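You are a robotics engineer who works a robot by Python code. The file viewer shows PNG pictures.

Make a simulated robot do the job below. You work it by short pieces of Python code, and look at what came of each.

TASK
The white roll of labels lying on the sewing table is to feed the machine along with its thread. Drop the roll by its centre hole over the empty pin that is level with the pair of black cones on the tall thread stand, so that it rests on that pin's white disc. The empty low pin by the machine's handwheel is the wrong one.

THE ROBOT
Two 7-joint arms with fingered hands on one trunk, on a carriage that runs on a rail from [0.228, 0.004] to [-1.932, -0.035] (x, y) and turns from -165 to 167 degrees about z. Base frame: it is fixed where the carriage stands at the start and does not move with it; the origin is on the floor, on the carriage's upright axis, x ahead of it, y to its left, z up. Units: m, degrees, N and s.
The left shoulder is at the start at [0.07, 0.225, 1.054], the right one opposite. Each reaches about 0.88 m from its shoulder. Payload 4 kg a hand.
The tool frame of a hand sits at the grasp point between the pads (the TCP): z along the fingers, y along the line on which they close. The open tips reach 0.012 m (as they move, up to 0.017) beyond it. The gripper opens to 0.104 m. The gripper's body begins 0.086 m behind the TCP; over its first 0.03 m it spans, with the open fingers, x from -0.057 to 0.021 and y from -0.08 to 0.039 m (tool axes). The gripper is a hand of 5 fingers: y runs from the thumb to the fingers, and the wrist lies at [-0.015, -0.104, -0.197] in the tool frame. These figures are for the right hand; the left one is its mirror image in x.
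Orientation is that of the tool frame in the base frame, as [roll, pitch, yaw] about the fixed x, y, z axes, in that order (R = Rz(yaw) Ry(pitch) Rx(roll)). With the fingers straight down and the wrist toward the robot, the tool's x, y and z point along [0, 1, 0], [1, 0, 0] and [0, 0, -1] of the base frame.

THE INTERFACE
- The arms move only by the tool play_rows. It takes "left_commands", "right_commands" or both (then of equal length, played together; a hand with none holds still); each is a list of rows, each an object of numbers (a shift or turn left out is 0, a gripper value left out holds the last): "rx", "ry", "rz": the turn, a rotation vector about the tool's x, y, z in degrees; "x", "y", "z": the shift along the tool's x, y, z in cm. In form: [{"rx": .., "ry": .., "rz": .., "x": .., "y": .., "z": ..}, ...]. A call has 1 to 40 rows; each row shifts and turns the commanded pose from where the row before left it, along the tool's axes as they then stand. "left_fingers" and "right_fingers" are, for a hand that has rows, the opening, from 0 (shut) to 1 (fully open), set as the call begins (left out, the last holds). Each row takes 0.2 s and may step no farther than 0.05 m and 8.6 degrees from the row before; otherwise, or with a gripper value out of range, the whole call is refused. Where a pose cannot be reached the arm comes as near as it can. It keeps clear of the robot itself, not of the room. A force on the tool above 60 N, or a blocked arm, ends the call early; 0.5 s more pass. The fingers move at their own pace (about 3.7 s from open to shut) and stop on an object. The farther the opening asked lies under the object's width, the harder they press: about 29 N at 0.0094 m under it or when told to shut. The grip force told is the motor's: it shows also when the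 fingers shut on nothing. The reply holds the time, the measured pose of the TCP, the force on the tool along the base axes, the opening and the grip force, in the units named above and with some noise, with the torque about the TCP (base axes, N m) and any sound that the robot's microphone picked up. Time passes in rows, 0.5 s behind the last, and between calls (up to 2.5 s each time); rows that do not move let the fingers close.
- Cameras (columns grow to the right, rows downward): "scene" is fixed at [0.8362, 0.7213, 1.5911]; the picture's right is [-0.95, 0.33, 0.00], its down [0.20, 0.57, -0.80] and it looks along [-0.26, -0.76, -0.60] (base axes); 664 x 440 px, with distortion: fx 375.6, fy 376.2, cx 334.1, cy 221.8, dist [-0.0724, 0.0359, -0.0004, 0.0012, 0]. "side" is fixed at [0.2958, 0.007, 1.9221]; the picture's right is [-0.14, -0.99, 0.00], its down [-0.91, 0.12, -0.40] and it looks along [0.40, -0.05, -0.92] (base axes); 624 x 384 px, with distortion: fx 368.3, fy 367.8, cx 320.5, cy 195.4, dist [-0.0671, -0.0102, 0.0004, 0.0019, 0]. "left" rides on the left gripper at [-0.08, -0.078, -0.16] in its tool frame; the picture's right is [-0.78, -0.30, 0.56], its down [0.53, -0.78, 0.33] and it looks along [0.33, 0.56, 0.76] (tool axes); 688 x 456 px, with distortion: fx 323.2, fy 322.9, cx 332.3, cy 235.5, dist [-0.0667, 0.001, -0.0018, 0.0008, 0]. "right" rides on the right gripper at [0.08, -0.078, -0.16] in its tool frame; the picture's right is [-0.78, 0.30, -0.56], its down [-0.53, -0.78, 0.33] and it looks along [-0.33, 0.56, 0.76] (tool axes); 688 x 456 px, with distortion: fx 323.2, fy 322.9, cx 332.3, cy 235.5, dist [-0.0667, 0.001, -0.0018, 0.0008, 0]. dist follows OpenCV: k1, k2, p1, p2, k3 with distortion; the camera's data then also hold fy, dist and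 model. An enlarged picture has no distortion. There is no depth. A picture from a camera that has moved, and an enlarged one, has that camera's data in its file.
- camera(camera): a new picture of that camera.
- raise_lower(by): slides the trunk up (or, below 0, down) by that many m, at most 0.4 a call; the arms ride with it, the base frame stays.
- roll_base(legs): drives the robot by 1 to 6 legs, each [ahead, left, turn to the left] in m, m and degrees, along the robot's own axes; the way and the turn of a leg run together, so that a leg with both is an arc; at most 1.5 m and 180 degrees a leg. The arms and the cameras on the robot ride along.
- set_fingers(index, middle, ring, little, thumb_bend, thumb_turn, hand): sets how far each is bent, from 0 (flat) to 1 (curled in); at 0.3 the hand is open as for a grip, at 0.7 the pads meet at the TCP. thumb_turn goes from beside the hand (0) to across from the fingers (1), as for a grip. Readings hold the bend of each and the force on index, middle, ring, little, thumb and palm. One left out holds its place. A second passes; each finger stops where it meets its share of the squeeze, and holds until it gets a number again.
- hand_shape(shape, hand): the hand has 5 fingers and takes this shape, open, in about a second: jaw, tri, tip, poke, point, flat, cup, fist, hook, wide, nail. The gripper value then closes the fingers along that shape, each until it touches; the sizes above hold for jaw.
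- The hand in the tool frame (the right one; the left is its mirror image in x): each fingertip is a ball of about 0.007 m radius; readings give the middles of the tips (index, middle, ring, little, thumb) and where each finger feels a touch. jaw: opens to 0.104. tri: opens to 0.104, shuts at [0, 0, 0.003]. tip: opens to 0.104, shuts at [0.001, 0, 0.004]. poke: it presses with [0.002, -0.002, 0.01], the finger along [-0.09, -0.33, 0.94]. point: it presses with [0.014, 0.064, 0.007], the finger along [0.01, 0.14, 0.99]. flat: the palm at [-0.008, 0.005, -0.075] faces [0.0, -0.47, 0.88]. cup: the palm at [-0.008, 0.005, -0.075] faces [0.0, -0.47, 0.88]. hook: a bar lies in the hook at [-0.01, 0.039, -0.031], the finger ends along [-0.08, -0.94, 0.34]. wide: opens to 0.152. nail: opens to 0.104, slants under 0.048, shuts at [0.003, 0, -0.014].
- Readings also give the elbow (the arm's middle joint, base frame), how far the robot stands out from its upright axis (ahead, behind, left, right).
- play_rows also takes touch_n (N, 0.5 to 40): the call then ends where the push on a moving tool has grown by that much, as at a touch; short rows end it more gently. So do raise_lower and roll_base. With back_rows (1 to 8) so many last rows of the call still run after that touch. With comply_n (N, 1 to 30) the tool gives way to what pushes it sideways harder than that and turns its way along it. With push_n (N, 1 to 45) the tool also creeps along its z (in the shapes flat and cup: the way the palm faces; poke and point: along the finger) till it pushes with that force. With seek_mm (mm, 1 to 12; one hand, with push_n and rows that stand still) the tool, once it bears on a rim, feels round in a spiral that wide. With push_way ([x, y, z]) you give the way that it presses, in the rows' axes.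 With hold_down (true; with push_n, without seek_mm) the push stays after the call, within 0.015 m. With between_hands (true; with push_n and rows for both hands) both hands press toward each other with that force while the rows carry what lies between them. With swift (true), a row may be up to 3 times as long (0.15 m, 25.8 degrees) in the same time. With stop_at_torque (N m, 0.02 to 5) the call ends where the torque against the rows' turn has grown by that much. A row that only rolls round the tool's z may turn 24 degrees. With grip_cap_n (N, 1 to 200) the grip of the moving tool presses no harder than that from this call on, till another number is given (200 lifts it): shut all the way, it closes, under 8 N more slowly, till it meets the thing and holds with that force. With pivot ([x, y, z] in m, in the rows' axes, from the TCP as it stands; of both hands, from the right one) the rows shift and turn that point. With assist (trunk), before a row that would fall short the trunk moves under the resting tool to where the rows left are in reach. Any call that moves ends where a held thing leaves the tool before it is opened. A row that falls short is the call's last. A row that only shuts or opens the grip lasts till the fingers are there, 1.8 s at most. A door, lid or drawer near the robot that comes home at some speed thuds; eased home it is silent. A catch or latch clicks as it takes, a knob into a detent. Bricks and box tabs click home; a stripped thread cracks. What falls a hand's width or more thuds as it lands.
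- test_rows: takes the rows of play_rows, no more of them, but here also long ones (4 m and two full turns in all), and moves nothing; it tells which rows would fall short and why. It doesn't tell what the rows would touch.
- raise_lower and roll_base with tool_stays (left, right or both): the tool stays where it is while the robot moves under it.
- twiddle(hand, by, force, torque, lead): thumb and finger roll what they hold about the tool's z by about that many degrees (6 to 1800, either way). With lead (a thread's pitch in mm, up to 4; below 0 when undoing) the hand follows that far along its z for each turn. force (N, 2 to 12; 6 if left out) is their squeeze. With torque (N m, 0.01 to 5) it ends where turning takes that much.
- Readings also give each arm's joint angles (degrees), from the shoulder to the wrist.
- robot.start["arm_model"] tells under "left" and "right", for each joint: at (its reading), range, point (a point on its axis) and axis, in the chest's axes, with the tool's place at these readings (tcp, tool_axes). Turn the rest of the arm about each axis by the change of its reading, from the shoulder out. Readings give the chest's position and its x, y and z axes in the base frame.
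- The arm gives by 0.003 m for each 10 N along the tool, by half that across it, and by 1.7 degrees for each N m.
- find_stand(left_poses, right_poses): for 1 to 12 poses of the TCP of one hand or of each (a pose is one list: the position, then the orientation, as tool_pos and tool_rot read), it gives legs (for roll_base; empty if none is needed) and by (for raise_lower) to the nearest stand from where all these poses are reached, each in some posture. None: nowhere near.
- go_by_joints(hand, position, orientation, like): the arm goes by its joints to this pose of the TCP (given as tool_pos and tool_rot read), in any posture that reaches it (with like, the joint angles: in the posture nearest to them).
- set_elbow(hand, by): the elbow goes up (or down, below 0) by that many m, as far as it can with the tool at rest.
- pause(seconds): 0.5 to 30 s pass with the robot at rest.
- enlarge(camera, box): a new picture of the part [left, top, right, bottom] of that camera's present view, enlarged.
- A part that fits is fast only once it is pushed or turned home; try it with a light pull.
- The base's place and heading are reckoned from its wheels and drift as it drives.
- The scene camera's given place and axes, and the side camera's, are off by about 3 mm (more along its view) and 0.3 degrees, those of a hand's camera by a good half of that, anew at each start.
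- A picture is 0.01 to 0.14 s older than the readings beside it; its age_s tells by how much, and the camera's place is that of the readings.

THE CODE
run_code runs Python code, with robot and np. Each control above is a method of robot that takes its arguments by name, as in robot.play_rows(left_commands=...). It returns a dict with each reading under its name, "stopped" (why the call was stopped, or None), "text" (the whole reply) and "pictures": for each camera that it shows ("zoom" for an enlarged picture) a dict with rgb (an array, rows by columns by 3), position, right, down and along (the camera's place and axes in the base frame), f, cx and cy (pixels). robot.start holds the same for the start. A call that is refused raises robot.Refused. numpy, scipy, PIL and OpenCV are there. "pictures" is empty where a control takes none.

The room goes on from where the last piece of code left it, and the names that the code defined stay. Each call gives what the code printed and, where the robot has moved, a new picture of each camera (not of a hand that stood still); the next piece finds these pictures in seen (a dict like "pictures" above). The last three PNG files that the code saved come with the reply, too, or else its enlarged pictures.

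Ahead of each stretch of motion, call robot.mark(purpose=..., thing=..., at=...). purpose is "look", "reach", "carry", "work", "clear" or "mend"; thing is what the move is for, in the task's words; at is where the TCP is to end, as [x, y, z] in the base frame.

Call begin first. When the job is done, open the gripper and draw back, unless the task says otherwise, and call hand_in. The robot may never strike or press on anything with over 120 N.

Request:
begin()

```text
The code runs in /workdir/runs/start0.
time: 0.0
left_tool_pos: [0.4689, 0.1699, 1.3373]
left_tool_rot: [-179.9, 0.0, 90.1]
left_ft_force: [0.3, 0.0, -0.7]
left_wrist_torque: [0.0, -0.01, 0.0]
left_grip_width: 0.1037
left_gripper_force: 0.1
left_shape: jaw
left_bend: [0.3, 0.3, 0.3, 0.3, 0.3, 0.97]
left_finger forces: [0.0, 0.0, 0.1, 0.0, 0.0, 0.1]
left_fingertips: [[-0.0056, 0.0584, 0.0029], [0.0115, 0.059, 0.0032], [0.0283, 0.0597, 0.0001], [0.0427, 0.0561, -0.0186], [-0.0001, -0.0592, 0.002]]
left_joint angles: [139.0, 28.4, -72.6, 69.7, 92.4, -115.2, 43.5]
left_elbow: [0.2674, 0.3723, 1.2888]
right_tool_pos: [0.4544, -0.2128, 1.2726]
right_tool_rot: [-179.9, 0.0, 90.0]
right_ft_force: [-0.3, 0.4, -0.3]
right_wrist_torque: [0.01, 0.01, 0.01]
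right_grip_width: 0.1039
right_gripper_force: 0.1
right_shape: jaw
right_bend: [0.3, 0.3, 0.3, 0.3, 0.3, 0.97]
right_finger forces: [0.1, 0.0, 0.0, 0.0, 0.0, 0.0]
right_fingertips: [[0.0064, 0.0583, 0.003], [-0.012, 0.0591, 0.0037], [-0.028, 0.0592, 0.0], [-0.0428, 0.0568, -0.019], [0.0003, -0.0592, 0.002]]
right_joint angles: [131.2, 40.8, -67.6, 88.4, -87.3, 115.2, -131.2]
right_elbow: [0.2672, -0.4324, 1.2357]
trunk travel left (down, up): [-0.549, 0.391]
robot x, y, heading: [-0.0003, 0.0015, -0.1]
stands out: [0.544, 2.154, 0.447, 0.511]
chest position: [-0.0004, -0.0004, 1.0531]
chest axes: [[1.0, 0.0, 0.0], [0.0, 1.0, 0.0], [0.0, 0.0, 1.0]]
at 0 s; pictures: scene, right, left, side
```

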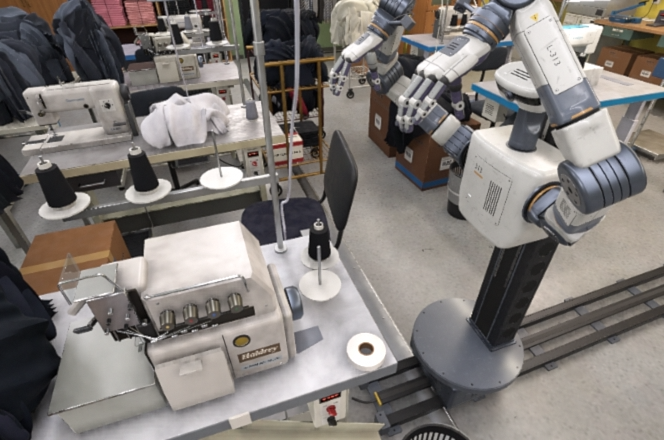

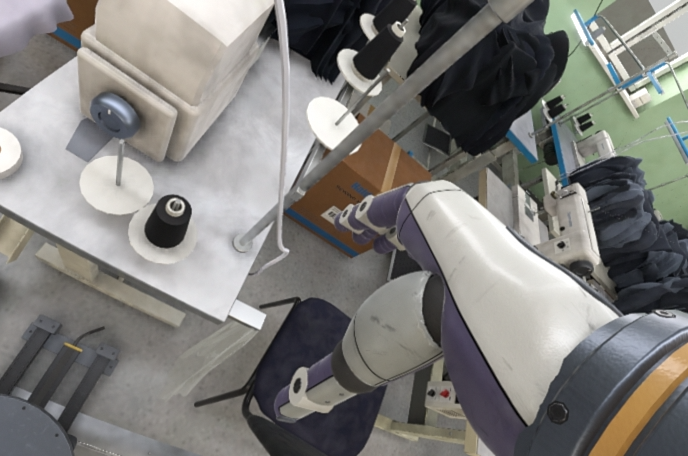

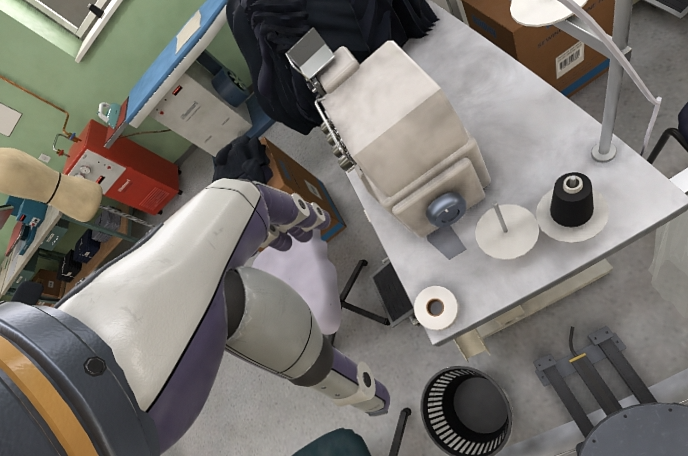

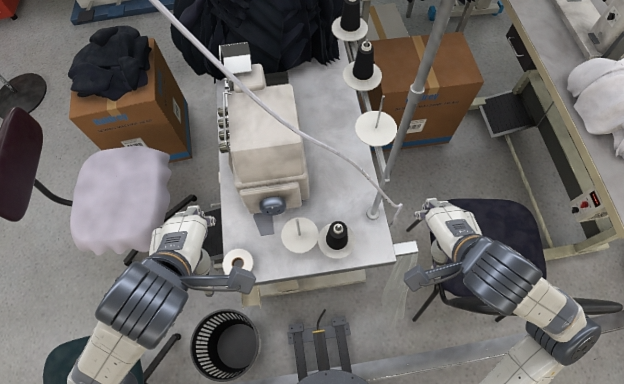

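```python
from PIL import Image
import cv2
print(robot.start.keys())
P=robot.start['pictures']
for k,v in P.items():
    print(k,{a:(b if a!='rgb' else b.shape) for a,b in v.items()})
print(robot.start['arm_model'])
z1=robot.enlarge(camera='scene',box=[320,310,420,390])
z2=robot.enlarge(camera='scene',box=[170,110,290,210])
z3=robot.enlarge(camera='side',box=[330,70,440,170])
print({a:(b if a!='rgb' else b.shape) for a,b in z1['pictures']['zoom'].items()})
```

```text
dict_keys(['stopped', 'text', 'time', 'left_tool_pos', 'left_tool_rot', 'left_ft_force', 'left_wrist_torque', 'left_grip_width', 'left_gripper_force', 'left_shape', 'left_bend', 'left_finger forces', 'left_fingertips', 'left_joint angles', 'left_elbow', 'right_tool_pos', 'right_tool_rot', 'right_ft_force', 'right_wrist_torque', 'right_grip_width', 'right_gripper_force', 'right_shape', 'right_bend', 'right_finger forces', 'right_fingertips', 'right_joint angles', 'right_elbow', 'trunk travel left (down, up)', 'robot x, y, heading', 'stands out', 'chest position', 'chest axes', 'pictures', 'arm_model'])
scene {'position': array([0.8362, 0.7213, 1.5911]), 'right': array([-0.9452,  0.3266,  0.    ]), 'down': array([ 0.1954,  0.5655, -0.8013]), 'along': array([-0.2617, -0.7573, -0.5983]), 'f': 375.6, 'cx': 334.1, 'cy': 221.8, 'fy': 376.2, 'dist': array([-0.0724,  0.0359, -0.0004,  0.0012,  0.    ]), 'model': 'radial', 'age_s': 0.025, 'rgb': (440, 664, 3)}
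right {'position': array([ 0.377 , -0.1337,  1.4318]), 'right': array([ 0.2947, -0.7759,  0.5578]), 'down': array([-0.776, -0.535, -0.334]), 'along': array([ 0.5576, -0.3345, -0.7597]), 'f': 323.2, 'cx': 332.3, 'cy': 235.5, 'fy': 322.9, 'dist': array([-0.0667,  0.001 , -0.0018,  0.0008,  0.    ]), 'model': 'radial', 'age_s': 0.02, 'rgb': (456, 688, 3)}
left {'position': array([0.3899, 0.0921, 1.4979]), 'right': array([-0.2951, -0.778 , -0.5546]), 'down': array([-0.777 ,  0.5333, -0.3345]), 'along': array([ 0.556 ,  0.3322, -0.7619]), 'f': 323.2, 'cx': 332.3, 'cy': 235.5, 'fy': 322.9, 'dist': array([-0.0667,  0.001 , -0.0018,  0.0008,  0.    ]), 'model': 'radial', 'age_s': 0.04, 'rgb': (456, 688, 3)}
side {'position': array([0.2958, 0.007 , 1.9221]), 'right': array([-0.1359, -0.9907,  0.    ]), 'down': array([-0.908 ,  0.1246, -0.4   ]), 'along': array([ 0.3963, -0.0544, -0.9165]), 'f': 368.3, 'cx': 320.5, 'cy': 195.4, 'fy': 367.8, 'dist': array([-0.0671, -0.0102,  0.0004,  0.0019,  0.    ]), 'model': 'radial', 'age_s': 0.032, 'rgb': (384, 624, 3)}
{'left': {'at': [139.0, 28.44, -72.64, 69.74, 92.43, -115.17, 43.54], 'range': [[-66.0, 170.0], [-23.0, 147.0], [-147.0, 147.0], [2.0, 144.0], [-164.0, 164.0], [-115.0, 115.0], [-172.0, 172.0]], 'point': [[0.07, 0.155, 0.0], [0.07, 0.225, 0.0], [0.1288, 0.2736, 0.0677], [0.2676, 0.3701, 0.2364], [0.3054, 0.3212, 0.3204], [0.3637, 0.1857, 0.4804], [0.3968, 0.1857, 0.4365]], 'axis': [[0.0, -1.0, 0.0], [-0.7547, 0.0, 0.656], [-0.5768, -0.4763, -0.6636], [0.8136, -0.2624, -0.5189], [-0.2683, 0.6224, -0.7353], [-0.5499, -0.7256, -0.4136], [-0.6018, 0.0009, 0.7986]], 'slides': [False, False, False, False, False, False, False], 'tcp': [0.4682, 0.1705, 0.2832], 'tool_axes': [[-0.0004, 1.0, -0.0014], [1.0, 0.0004, 0.0], [0.0, -0.0014, -1.0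]]}, 'right': {'at': [131.19, 40.79, -67.62, 88.36, -87.26, 115.16, -131.18], 'range': [[-66.0, 170.0], [-23.0, 147.0], [-147.0, 147.0], [2.0, 144.0], [-164.0, 164.0], [-115.0, 115.0], [-172.0, 172.0]], 'point': [[0.07, -0.155, 0.0], [0.07, -0.225, 0.0], [0.1281, -0.2916, 0.0509], [0.2678, -0.4331, 0.1832], [0.3016, -0.3769, 0.2643], [0.3495, -0.2286, 0.4162], [0.3826, -0.2286, 0.3723]], 'axis': [[0.0, -1.0, 0.0], [0.6585, 0.0, -0.7526], [0.5697, -0.6533, 0.4985], [-0.7961, -0.2882, 0.5321], [0.2201, 0.6811, 0.6983], [-0.6011, 0.6585, -0.4528], [0.6018, 0.0001, -0.7987]], 'slides': [False, False, False, False, False, False, False], 'tcp': [0.4539, -0.2136, 0.219], 'tool_axes': [[0.0, 1.0, 0.0002], [1.0, 0.0, 0.0], [0.0, 0.0002, -1.0]]}}
{'position': array([0.8362, 0.7213, 1.5911]), 'right': array([-0.9452,  0.3266,  0.    ]), 'down': array([ 0.1954,  0.5655, -0.8013]), 'along': array([-0.2617, -0.7573, -0.5983]), 'f': 2011.7, 'cx': 136.8, 'cy': -473.9, 'age_s': 0.025, 'rgb': (441, 664, 3)}
at 0 s; pictures: 002_zoom.png, 003_zoom.png, 004_zoom.png
```

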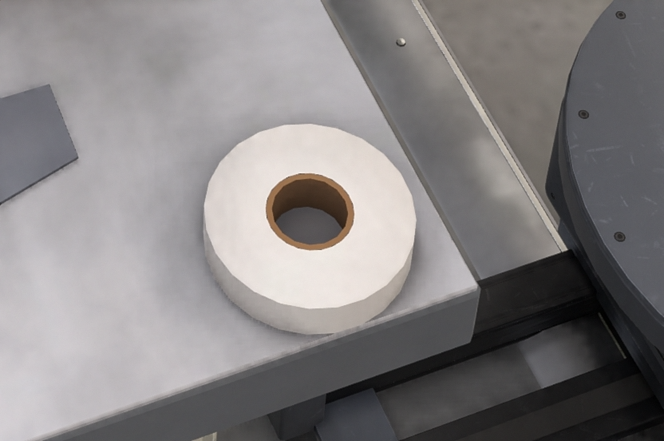

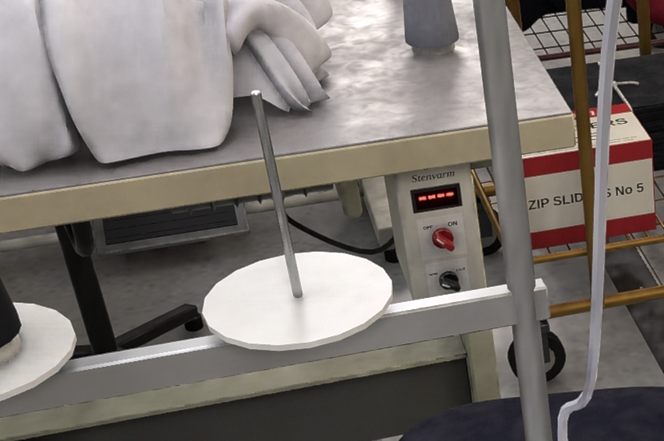

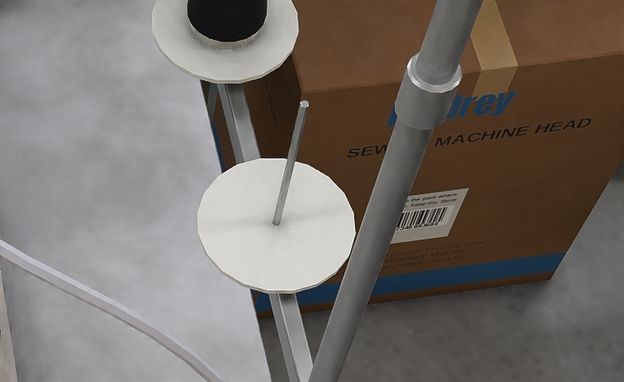

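```python
def ray(c,u,v):
    if 'dist' in c:
        K=np.array([[c['f'],0,c['cx']],[0,c.get('fy',c['f']),c['cy']],[0,0,1]])
        x,y=cv2.undistortPoints(np.array([[[u,v]]],float),K,np.array(c['dist'],float))[0,0]
    else:
        x=(u-c['cx'])/c['f']; y=(v-c['cy'])/c.get('fy',c['f'])
    d=np.array(c['along'])+x*np.array(c['right'])+y*np.array(c['down'])
    return np.array(c['position']),d/np.linalg.norm(d)
def tri(obs):
    A=np.zeros((3,3));b=np.zeros(3);rs=[ray(*o) for o in obs]
    for p,d in rs:
        M=np.eye(3)-np.outer(d,d);A+=M;b+=M@p
    X=np.linalg.solve(A,b)
    return X,[round(float(np.linalg.norm(np.cross(X-p,d))),4) for p,d in rs]
def proj(c,X):
    X=np.atleast_2d(X)-np.array(c['position'])
    x=X@c['right']/(X@c['along']);y=X@c['down']/(X@c['along'])
    if 'dist' in c:
        k1,k2,p1,p2,k3=c['dist'];r2=x*x+y*y;g=1+k1*r2+k2*r2**2+k3*r2**3
        x,y=x*g+2*p1*x*y+p2*(r2+2*x*x),y*g+p1*(r2+2*y*y)+2*p2*x*y
    return np.c_[c['f']*x+c['cx'],c.get('fy',c['f'])*y+c['cy']]
def onz(c,u,v,z):
    p,d=ray(c,u,v);return p+d*(z-p[2])/d[2]
def Z(cam,box): return robot.enlarge(camera=cam,box=box)['pictures']['zoom']
np.set_printoptions(precision=4,suppress=True)
z1,z2,z3=[z['pictures']['zoom'] for z in (z1,z2,z3)]
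z4=Z('left',[390,275,490,345]); z5=Z('side',[200,235,280,290]); z6=Z('right',[290,50,420,160])
```

```text
at 0 s; pictures: 005_zoom.png, 006_zoom.png, 007_zoom.png
```

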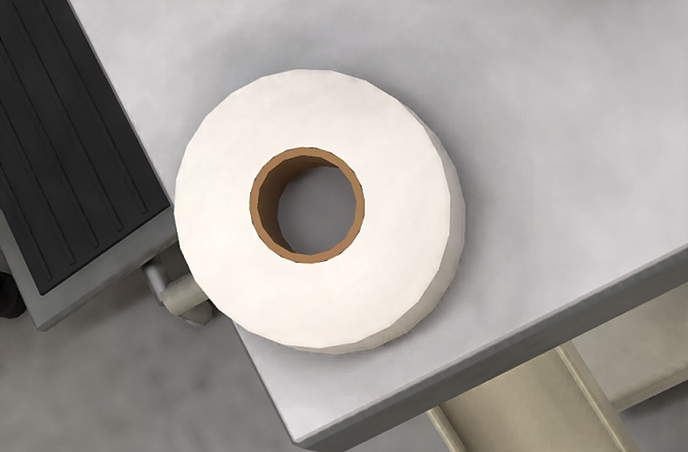

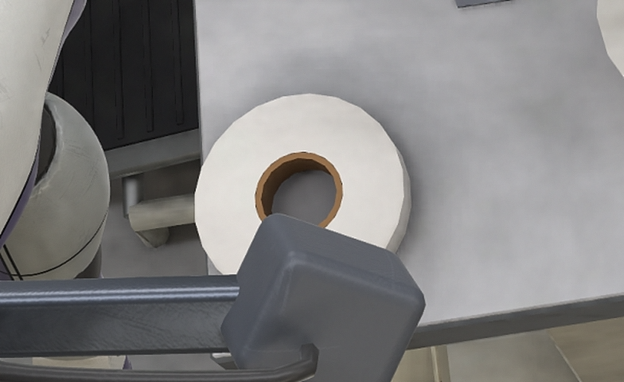

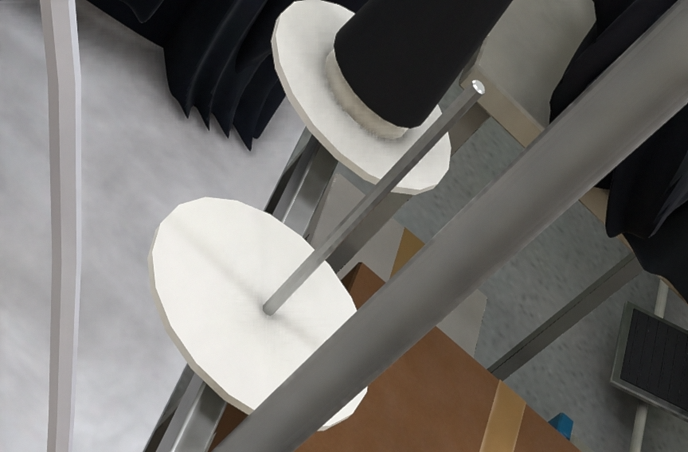

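```python
roll,e=tri([(z1,310,211),(z4,307,205),(z5,299,195)]);print('roll top',roll,e)
for c,pts in ((z1,[(204,215),(416,218),(310,124),(310,308)]),(z4,[(174,210),(451,212),(308,69),(315,347)])):
    print([ (round(np.linalg.norm(onz(c,*p,roll[2])-roll),4)) for p in pts])
print('core',[np.linalg.norm(onz(z4,*p,roll[2])-roll) for p in [(250,205),(365,205),(258,205),(357,205)]])
print('table corner',tri([(z1,479,288),(z4,298,444)]))
pt,e=tri([(z2,256,93),(z3,304,103),(z6,478,87)]);print('pin top',pt,e)
pb,e=tri([(z2,298,295),(z3,276,224),(z6,269,310)]);print('pin base',pb,e)
print('disc',[np.linalg.norm(onz(z3,*p,pb[2])-pb) for p in [(197,224),(355,224),(276,157),(276,293)]])
for k in P:
    Image.fromarray(P[k]['rgb']).resize((P[k]['rgb'].shape[1]*2,P[k]['rgb'].shape[0]*2),Image.LANCZOS).save(k+'.png')
```

```text
roll top [0.5868 0.2299 0.7971] [0.0035, 0.0019, 0.0045]
[np.float64(0.0449), np.float64(0.0511), np.float64(0.0463), np.float64(0.0496)]
[np.float64(0.0494), np.float64(0.0456), np.float64(0.047), np.float64(0.0474)]
core [np.float64(0.02182933555104981), np.float64(0.017639326496671052), np.float64(0.01900316702586973), np.float64(0.014973395755148434)]
table corner (array([0.5222, 0.2785, 0.7743]), [0.002, 0.002])
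pin top [ 0.8374 -0.2206  1.2129] [0.0012, 0.0021, 0.0022]
pin base [ 0.837  -0.2211  1.0797] [0.0004, 0.0014, 0.0012]
disc [np.float64(0.058482839281578824), np.float64(0.05605775493470308), np.float64(0.0597398137924741), np.float64(0.05742641638865193)]
at 0 s; pictures: right.png, left.png, side.png
```

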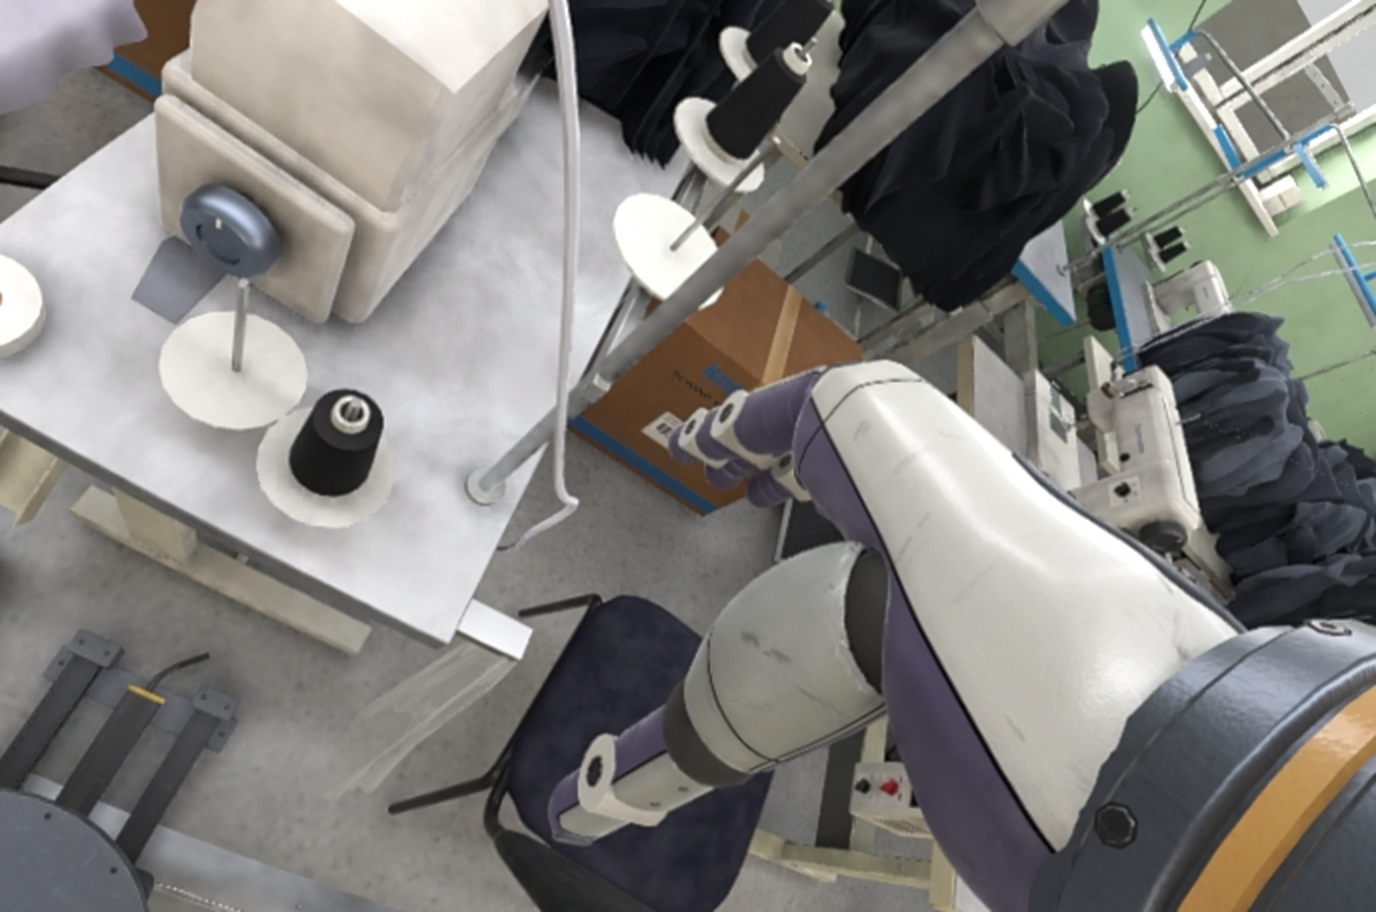

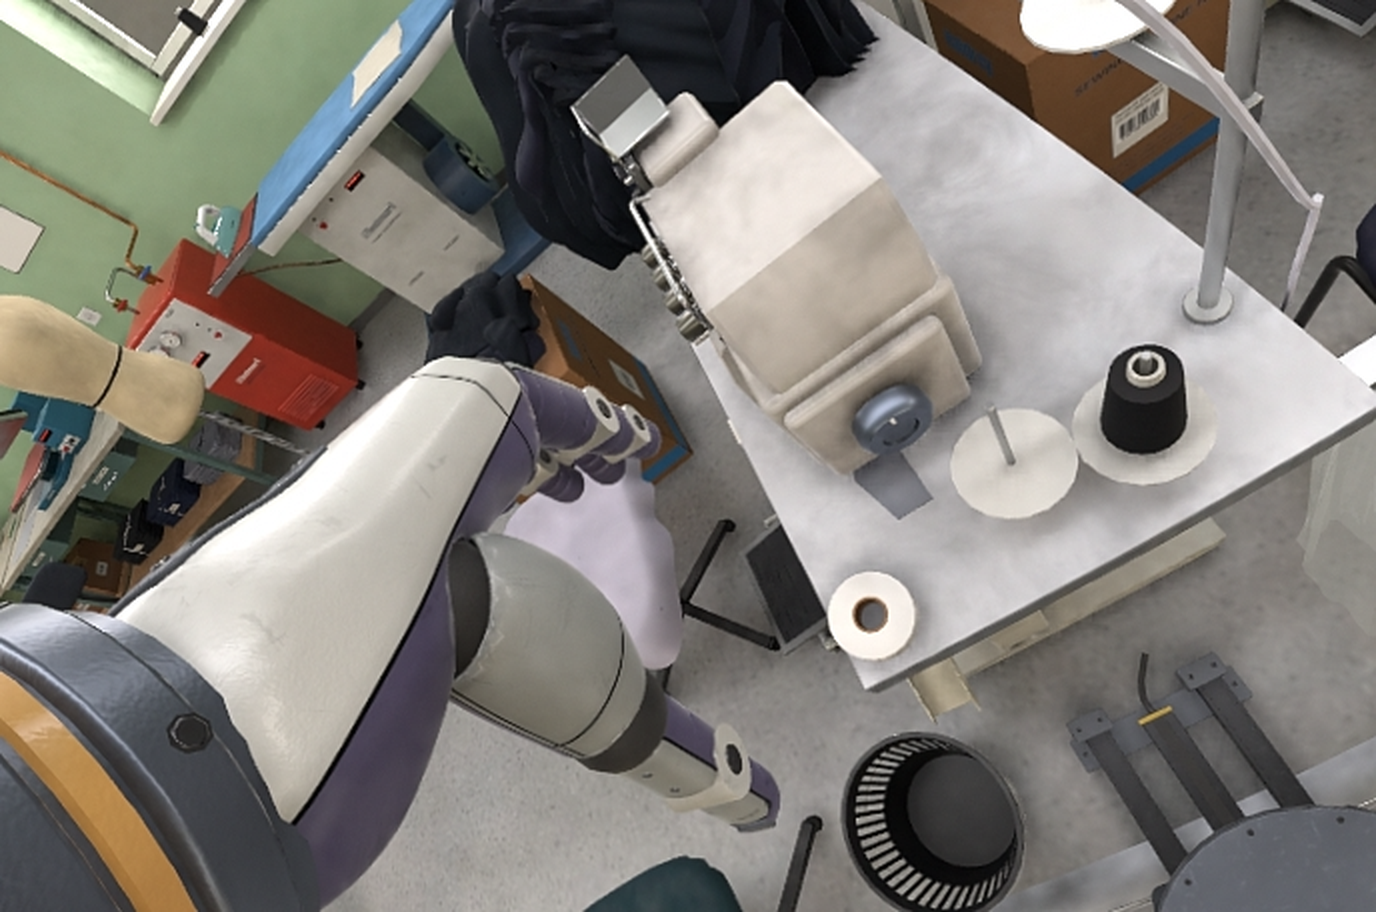

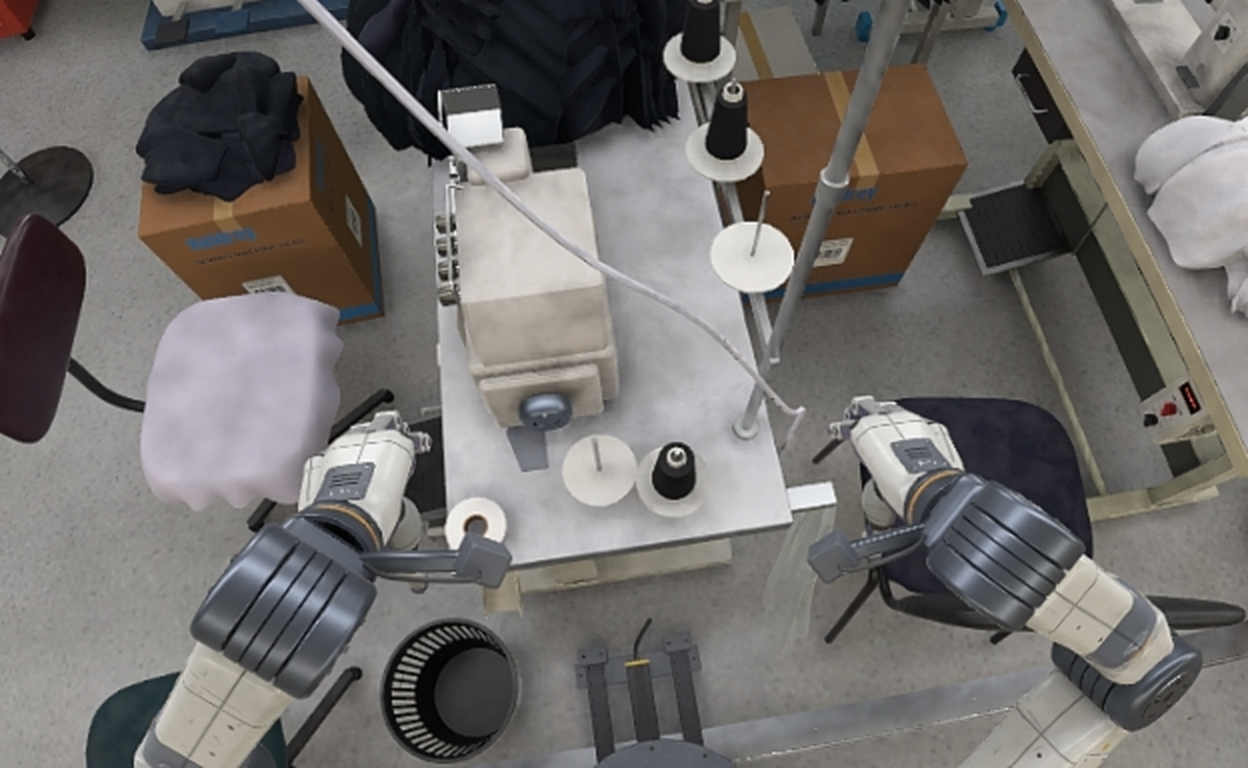

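View /workdir/runs/start0/scene.png

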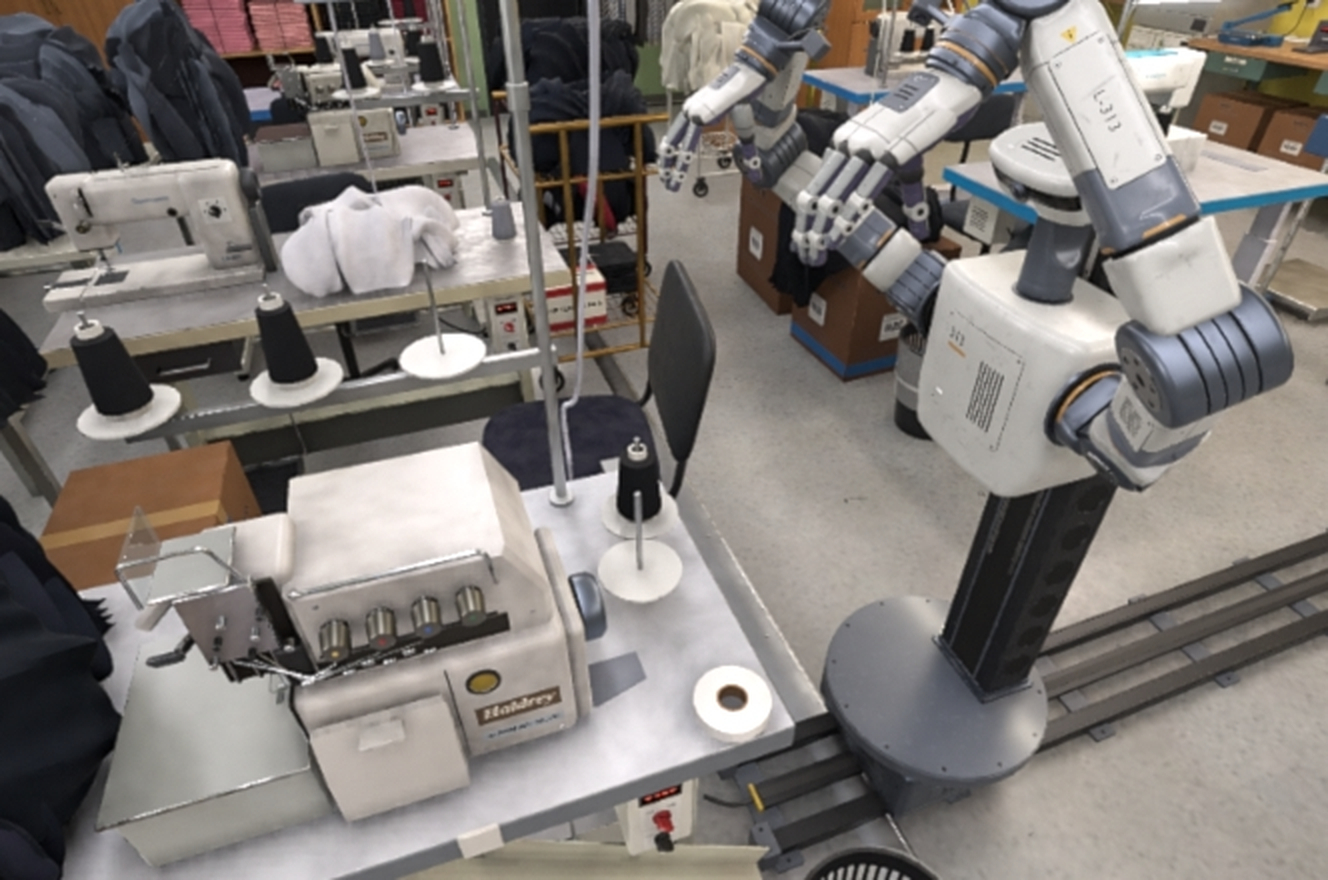

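```python
def h(p): return ((p[0]+.5)/2-.5,(p[1]+.5)/2-.5)
def dens(L,n=60):
    L=np.array([h(p) for p in L]);return np.vstack([np.linspace(L[i],L[i+1],n) for i in range(len(L)-1)])
cs=[(800,410),(760,378),(715,332),(660,298),(600,265),(550,230),(480,170),(400,92),(308,0)]
oth={'scene':dens([(564,405),(578,395),(582,300),(585,230),(594,170),(595,80),(593,0)]),'right':dens([(572,503),(560,480),(564,380),(570,260),(572,150),(565,70),(558,0)]),'left':dens([(1318,205),(1250,125),(1190,55),(1130,0)])}
for p in cs:
    for k,L in oth.items():
        r=[tri([(P['side'],*h(p)),(P[k],*q)]) for q in L]
        i=np.argmin([x[1][0] for x in r]);print(p,k,L[i].round(),r[i])
print('pole base',tri([(P['side'],*h((745,428))),(P['scene'],*h((561,496))),(P['right'],*h((485,487))),(P['left'],*h((1207,303)))]))
print('pole collar',tri([(P['side'],*h((834,180))),(P['scene'],*h((517,86)))]))
print('pole bar',tri([(P['side'],*h((771,358))),(P['scene'],*h((545,352))),(P['right'],*h((598,380)))]))
print('cone1 top',tri([(P['side'],*h((733,88))),(P['scene'],*h((267,288))),(P['right'],*h((811,42)))]))
print('low cone top',tri([(P['side'],*h((678,453))),(P['scene'],*h((637,440))),(P['right'],*h((353,405)))]))
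print('low pin top',tri([(P['side'],*h((595,440))),(P['scene'],*h((638,493))),(P['right'],*h((243,284)))]))
print('machine top corner',tri([(P['side'],*h((602,284))),(P['scene'],*h((478,443))),(P['right'],*h((449,93))),(P['left'],*h((880,178)))]))
print('machine top corner far',tri([(P['side'],*h((584,169))),(P['scene'],*h((290,480))),(P['left'],*h((781,82)))]))
print('wheel',tri([(P['side'],*h((545,410))),(P['scene'],*h((588,603))),(P['left'],*h((892,420)))]))
```

```text
(800, 410) scene [282. 202.] (array([ 0.6662, -0.2783,  0.9239]), [0.0, 0.0])
(800, 410) right [285. 250.] (array([ 0.675 , -0.2851,  0.9002]), [0.0001, 0.0001])
(800, 410) left [658. 101.] (array([ 0.6759, -0.2855,  0.8985]), [0.0003, 0.0003])
(760, 378) scene [290. 165.] (array([ 0.65  , -0.1889,  1.0983]), [0.0001, 0.0001])
(760, 378) right [282. 192.] (array([ 0.672 , -0.2011,  1.047 ]), [0.0001, 0.0001])
(760, 378) left [627.  65.] (array([ 0.6651, -0.1974,  1.0627]), [0.0002, 0.0002])
(715, 332) scene [292. 130.] (array([ 0.6538, -0.1213,  1.2279]), [0.0, 0.0])
(715, 332) right [285.  92.] (array([ 0.6698, -0.127 ,  1.1968]), [0.0, 0.0])
(715, 332) left [576.  10.] (array([ 0.6687, -0.1265,  1.1991]), [0.0001, 0.0001])
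(660, 298) scene [293. 110.] (array([ 0.6607, -0.0613,  1.3004]), [0.0001, 0.0001])
(660, 298) right [279.   0.] (array([ 0.6886, -0.0708,  1.2573]), [0.0051, 0.0051])
(660, 298) left [565.  -0.] (array([ 0.6571, -0.0774,  1.263 ]), [0.0257, 0.0257])
(600, 265) scene [296.  87.] (array([ 0.6633, -0.006 ,  1.3661]), [0.0, 0.0])
(600, 265) right [279.  -0.] (array([ 0.7855, -0.033 ,  1.1974]), [0.0246, 0.0246])
(600, 265) left [565.  -0.] (array([ 0.6207, -0.0265,  1.3388]), [0.0545, 0.0545])
(550, 230) scene [297.  64.] (array([0.6691, 0.0325, 1.4182]), [0.0001, 0.0001])
(550, 230) right [279.  -0.] (array([0.8946, 0.0062, 1.1344]), [0.0429, 0.0429])
(550, 230) left [565.  -0.] (array([0.5856, 0.0109, 1.4069]), [0.0764, 0.0764])
(480, 170) scene [297.  24.] (array([0.6767, 0.0762, 1.4911]), [0.0001, 0.0001])
(480, 170) right [280. 241.] (array([0.0383, 0.0016, 2.1271]), [0.0661, 0.0661])
(480, 170) left [565.   0.] (array([0.5319, 0.0534, 1.5007]), [0.1027, 0.1027])
(400, 92) scene [296.  -0.] (array([0.6966, 0.123 , 1.5391]), [0.0123, 0.0123])
(400, 92) right [280. 240.] (array([ 0.0572, -0.0138,  2.0752]), [0.0597, 0.0597])
(400, 92) left [659. 102.] (array([0.4135, 0.1113, 1.6769]), [0.1139, 0.1139])
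(308, 0) scene [296.  -0.] (array([0.7272, 0.1787, 1.5656]), [0.0383, 0.0383])
(308, 0) right [280. 240.] (array([ 0.0773, -0.0249,  2.0286]), [0.0549, 0.0549])
(308, 0) left [659. 102.] (array([0.3914, 0.1287, 1.7261]), [0.121, 0.121])
pole base (array([ 0.6988, -0.2211,  0.7845]), [0.0004, 0.0016, 0.0043, 0.0051])
pole collar (array([ 0.6967, -0.2187,  1.4101]), [0.0015, 0.0015])
pole bar (array([ 0.6953, -0.2217,  1.0525]), [0.0019, 0.0035, 0.0036])
cone1 top (array([ 1.0238, -0.2154,  1.208 ]), [0.0039, 0.0037, 0.001])
low cone top (array([ 0.6057, -0.0858,  0.9726]), [0.0032, 0.0018, 0.0017])
low pin top (array([0.6389, 0.0233, 0.9738]), [0.0034, 0.0027, 0.0016])
machine top corner (array([ 0.8219, -0.0084,  1.0739]), [0.005, 0.0037, 0.0036, 0.0061])
machine top corner far (array([ 1.0248, -0.0038,  1.0744]), [0.0044, 0.0015, 0.0054])
wheel (array([0.7301, 0.0992, 0.883 ]), [0.0055, 0.0034, 0.0025])
at 0 s; pictures: none, as the robot has not moved
```

```python
za=Z('side',[340,0,624,260]); zb=Z('scene',[310,0,490,140]); zc=Z('right',[250,160,480,440])
print(tri([(P['side'],445,0),({'position':np.array([0.697,-0.22,0]),'along':np.array([0,0,1.]),'right':np.array([1.,0,0]),'down':np.array([0,1.,0]),'f':1,'cx':0,'cy':0},0,0)]))
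```

```text
(array([ 0.6982, -0.2178,  1.5894]), [0.0025, 0.0025])
at 0 s; pictures: 008_zoom.png, 009_zoom.png, 010_zoom.png
```

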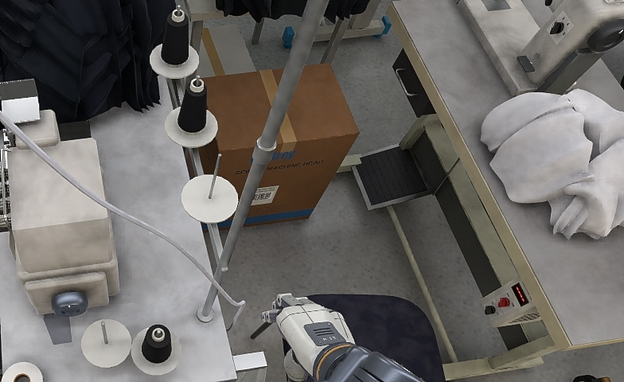

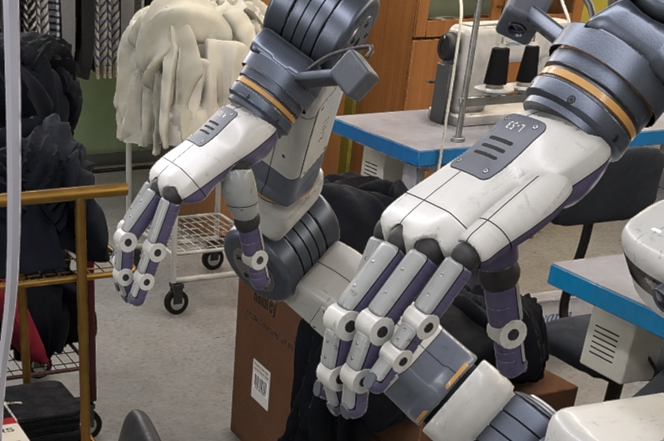

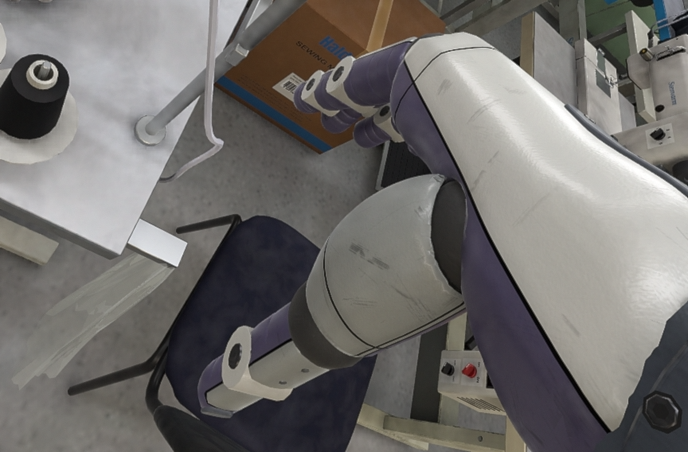

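```python
from PIL import ImageDraw
from scipy.optimize import least_squares
def circ(c,r,n=90):
    t=np.linspace(0,2*np.pi,n);return np.c_[c[0]+r*np.cos(t),c[1]+r*np.sin(t),np.full(n,c[2])]
def corefit(c,z,seed=None):
    im=c['rgb'].astype(int)
    m=((im[...,0]-im[...,2]>28)&(im[...,0]>1.25*im[...,1]*0.95)).astype(np.uint8)
    n,lab,st,cen=cv2.connectedComponentsWithStats(m)
    i=1+np.argmax(st[1:,4]) if seed is None else 1+np.argmin([np.linalg.norm(cen[j]-seed)+(1e4 if st[j,4]<100 else 0) for j in range(1,n)])
    hull=cv2.convexHull(np.argwhere(lab==i)[:,::-1].astype(np.int32).copy())[:,0]
    X=np.array([onz(c,*p,z) for p in hull])
    f=least_squares(lambda p:np.linalg.norm(X[:,:2]-p[:2],axis=1)-p[2],[*X[:,:2].mean(0),.02],loss='soft_l1',f_scale=.0003)
    return f.x
for z in (0.797,0.803,0.809):
    print(z,[corefit(c,z) for c in (z1,z4,z5)])
out=[]
for c in (z1,z4):
    f=corefit(c,0.803)
    im=Image.fromarray(c['rgb']).resize((c['rgb'].shape[1]*2,c['rgb'].shape[0]*2));d=ImageDraw.Draw(im)
    for zz,r,col in((0.803,.0475,'red'),(0.773,.0475,'blue'),(0.773,.017,'green'),(0.803,.017,'yellow')):
        for p in proj(c,circ([f[0],f[1],zz],r))*2+.5: d.ellipse([p[0]-1,p[1]-1,p[0]+1,p[1]+1],fill=col)
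    out.append(im.crop((300,100,1000,760)))
W=Image.new('RGB',(1400,660));W.paste(out[0],(0,0));W.paste(out[1],(700,0));W.save('fit.png')
```

```text
0.797 [array([0.5843, 0.2319, 0.0198]), array([0.5879, 0.232 , 0.0197]), array([0.5894, 0.2263, 0.0196])]
0.803 [array([0.5862, 0.2356, 0.0196]), array([0.5862, 0.2308, 0.0196]), array([0.5879, 0.2251, 0.0195])]
0.809 [array([0.5881, 0.2392, 0.0195]), array([0.5845, 0.2296, 0.0194]), array([0.5863, 0.224 , 0.0194])]
at 0 s; pictures: fit.png
```

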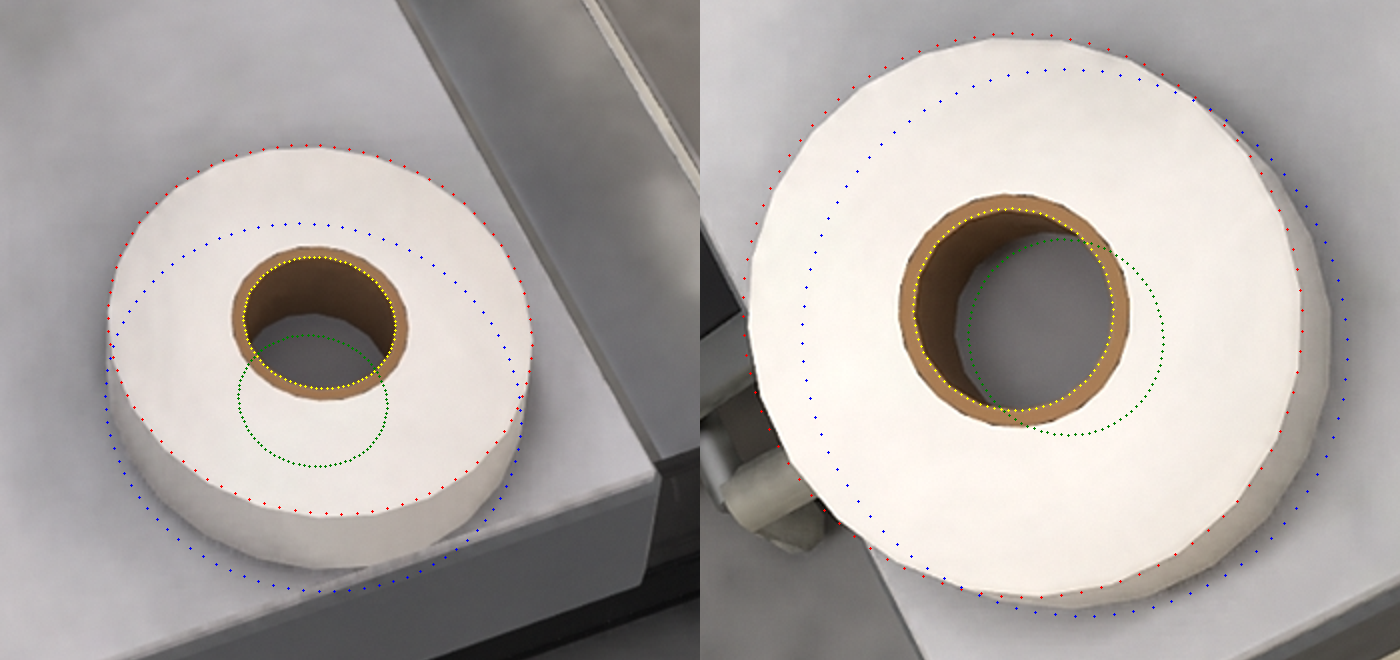

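```python
from scipy.spatial.transform import Rotation as Rot, Slerp
from scipy.interpolate import CubicSpline, PchipInterpolator
def RE(e): return Rot.from_euler('xyz',e,degrees=True).as_matrix()
def ER(R): return Rot.from_matrix(R).as_euler('xyz',degrees=True)
R0=np.array([[0,1,0],[1,0,0],[0,0,-1.]])
def RG(psi,th,ph=0):
    return RE([0,0,psi])@RE([0,ph,0])@RE([th,0,0])@R0
print(RG(0,30))
def rows_of(poses):
    rows=[]
    for (p,R),(q,S) in zip(poses[:-1],poses[1:]):
        s=R.T@(q-p)*100;r=Rot.from_matrix(R.T@S).as_rotvec(degrees=True)
        rows.append(dict(x=float(s[0]),y=float(s[1]),z=float(s[2]),rx=float(r[0]),ry=float(r[1]),rz=float(r[2])))
    return rows
S=robot.start
p0=np.array(S['right_tool_pos']);Rs=RE(S['right_tool_rot'])
for psi in (0,15):
    t=robot.test_rows(right_commands=rows_of([(p0,Rs),(np.array([.52,.08,1.06]),RG(psi,25)),(np.array([.587,.23,.87]),RG(psi,30)),(np.array([.587,.23,.793]),RG(psi,30)),(np.array([.55,.2,1.0]),RG(psi,30)),(np.array([.5,-.1,1.15]),RG(psi,30)),(np.array([.5,-.5,1.2]),RG(30,30))]))
    print(t)
for psi in (35,45,55):
    print(psi,robot.find_stand(right_poses=[[.837,-.221,z,*ER(RG(psi,30))] for z in (1.25,1.098)]))
print('thumb IP',R0.T@(tri([(zc,236,356),(zb,259,259)])[0]-p0))
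print('index DIP',R0.T@(tri([(zc,311,85),(zb,147,276)])[0]-p0),'PIP',R0.T@(tri([(zc,339,73),(zb,153,251)])[0]-p0))
```

```text
[[ 0.     1.     0.   ]
 [ 0.866  0.     0.5  ]
 [ 0.5    0.    -0.866]]
{'stopped': None, 'text': 'right hand would fall short: row 6 (row 6: joint 6, 7 at its end (1 is at the shoulder); short by 0.086 m and 6.0 degrees; another posture of the arm reaches the last pose; with assist the robot looks for a place from which the rows are in reach)\nright fingertips at the last pose, as now bent (base frame): [[0.547, -0.466, 1.201], [0.555, -0.478, 1.191], [0.563, -0.492, 1.186], [0.572, -0.513, 1.195], [0.448, -0.529, 1.198]]', 'right hand would fall short': 'row 6 (row 6: joint 6, 7 at its end (1 is at the shoulder); short by 0.086 m and 6.0 degrees; another posture of the arm reaches the last pose; with assist the robot looks for a place from which the rows are in reach)', 'right fingertips at the last pose, as now bent (base frame)': [[0.547, -0.466, 1.201], [0.555, -0.478, 1.191], [0.563, -0.492, 1.186], [0.572, -0.513, 1.195], [0.448, -0.529, 1.198]], 'pictures': {}}
{'stopped': None, 'text': 'right hand would fall short: row 6 (row 6: joint 6, 7 at its end (1 is at the shoulder); short by 0.1 m and 4.0 degrees; another posture of the arm reaches the last pose; with assist the robot looks for a place from which the rows are in reach)\nright fingertips at the last pose, as now bent (base frame): [[0.547, -0.466, 1.201], [0.555, -0.478, 1.191], [0.563, -0.492, 1.186], [0.572, -0.513, 1.195], [0.448, -0.529, 1.198]]', 'right hand would fall short': 'row 6 (row 6: joint 6, 7 at its end (1 is at the shoulder); short by 0.1 m and 4.0 degrees; another posture of the arm reaches the last pose; with assist the robot looks for a place from which the rows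 are in reach)', 'right fingertips at the last pose, as now bent (base frame)': [[0.547, -0.466, 1.201], [0.555, -0.478, 1.191], [0.563, -0.492, 1.186], [0.572, -0.513, 1.195], [0.448, -0.529, 1.198]], 'pictures': {}}
35 {'stopped': None, 'text': 'legs: [[0.2283, 0.0042, 0.0], [0.0, 0.0, 15.0]]\nby: 0.2', 'legs': [[0.2283, 0.0042, 0.0], [0.0, 0.0, 15.0]], 'by': 0.2, 'pictures': {}}
45 {'stopped': None, 'text': 'legs: [[0.2283, 0.0042, 0.0], [0.0, 0.0, 15.0]]\nby: 0.3', 'legs': [[0.2283, 0.0042, 0.0], [0.0, 0.0, 15.0]], 'by': 0.3, 'pictures': {}}
55 {'stopped': None, 'text': 'legs: [[0.2283, 0.0042, 0.0], [0.0, 0.0, 30.0]]\nby: 0.3', 'legs': [[0.2283, 0.0042, 0.0], [0.0, 0.0, 30.0]], 'by': 0.3, 'pictures': {}}
thumb IP [ 0.0119 -0.0569 -0.0272]
index DIP [ 0.0139  0.0448 -0.0214] PIP [ 0.0144  0.0399 -0.0413]
at 0 s; pictures: scene, side
```

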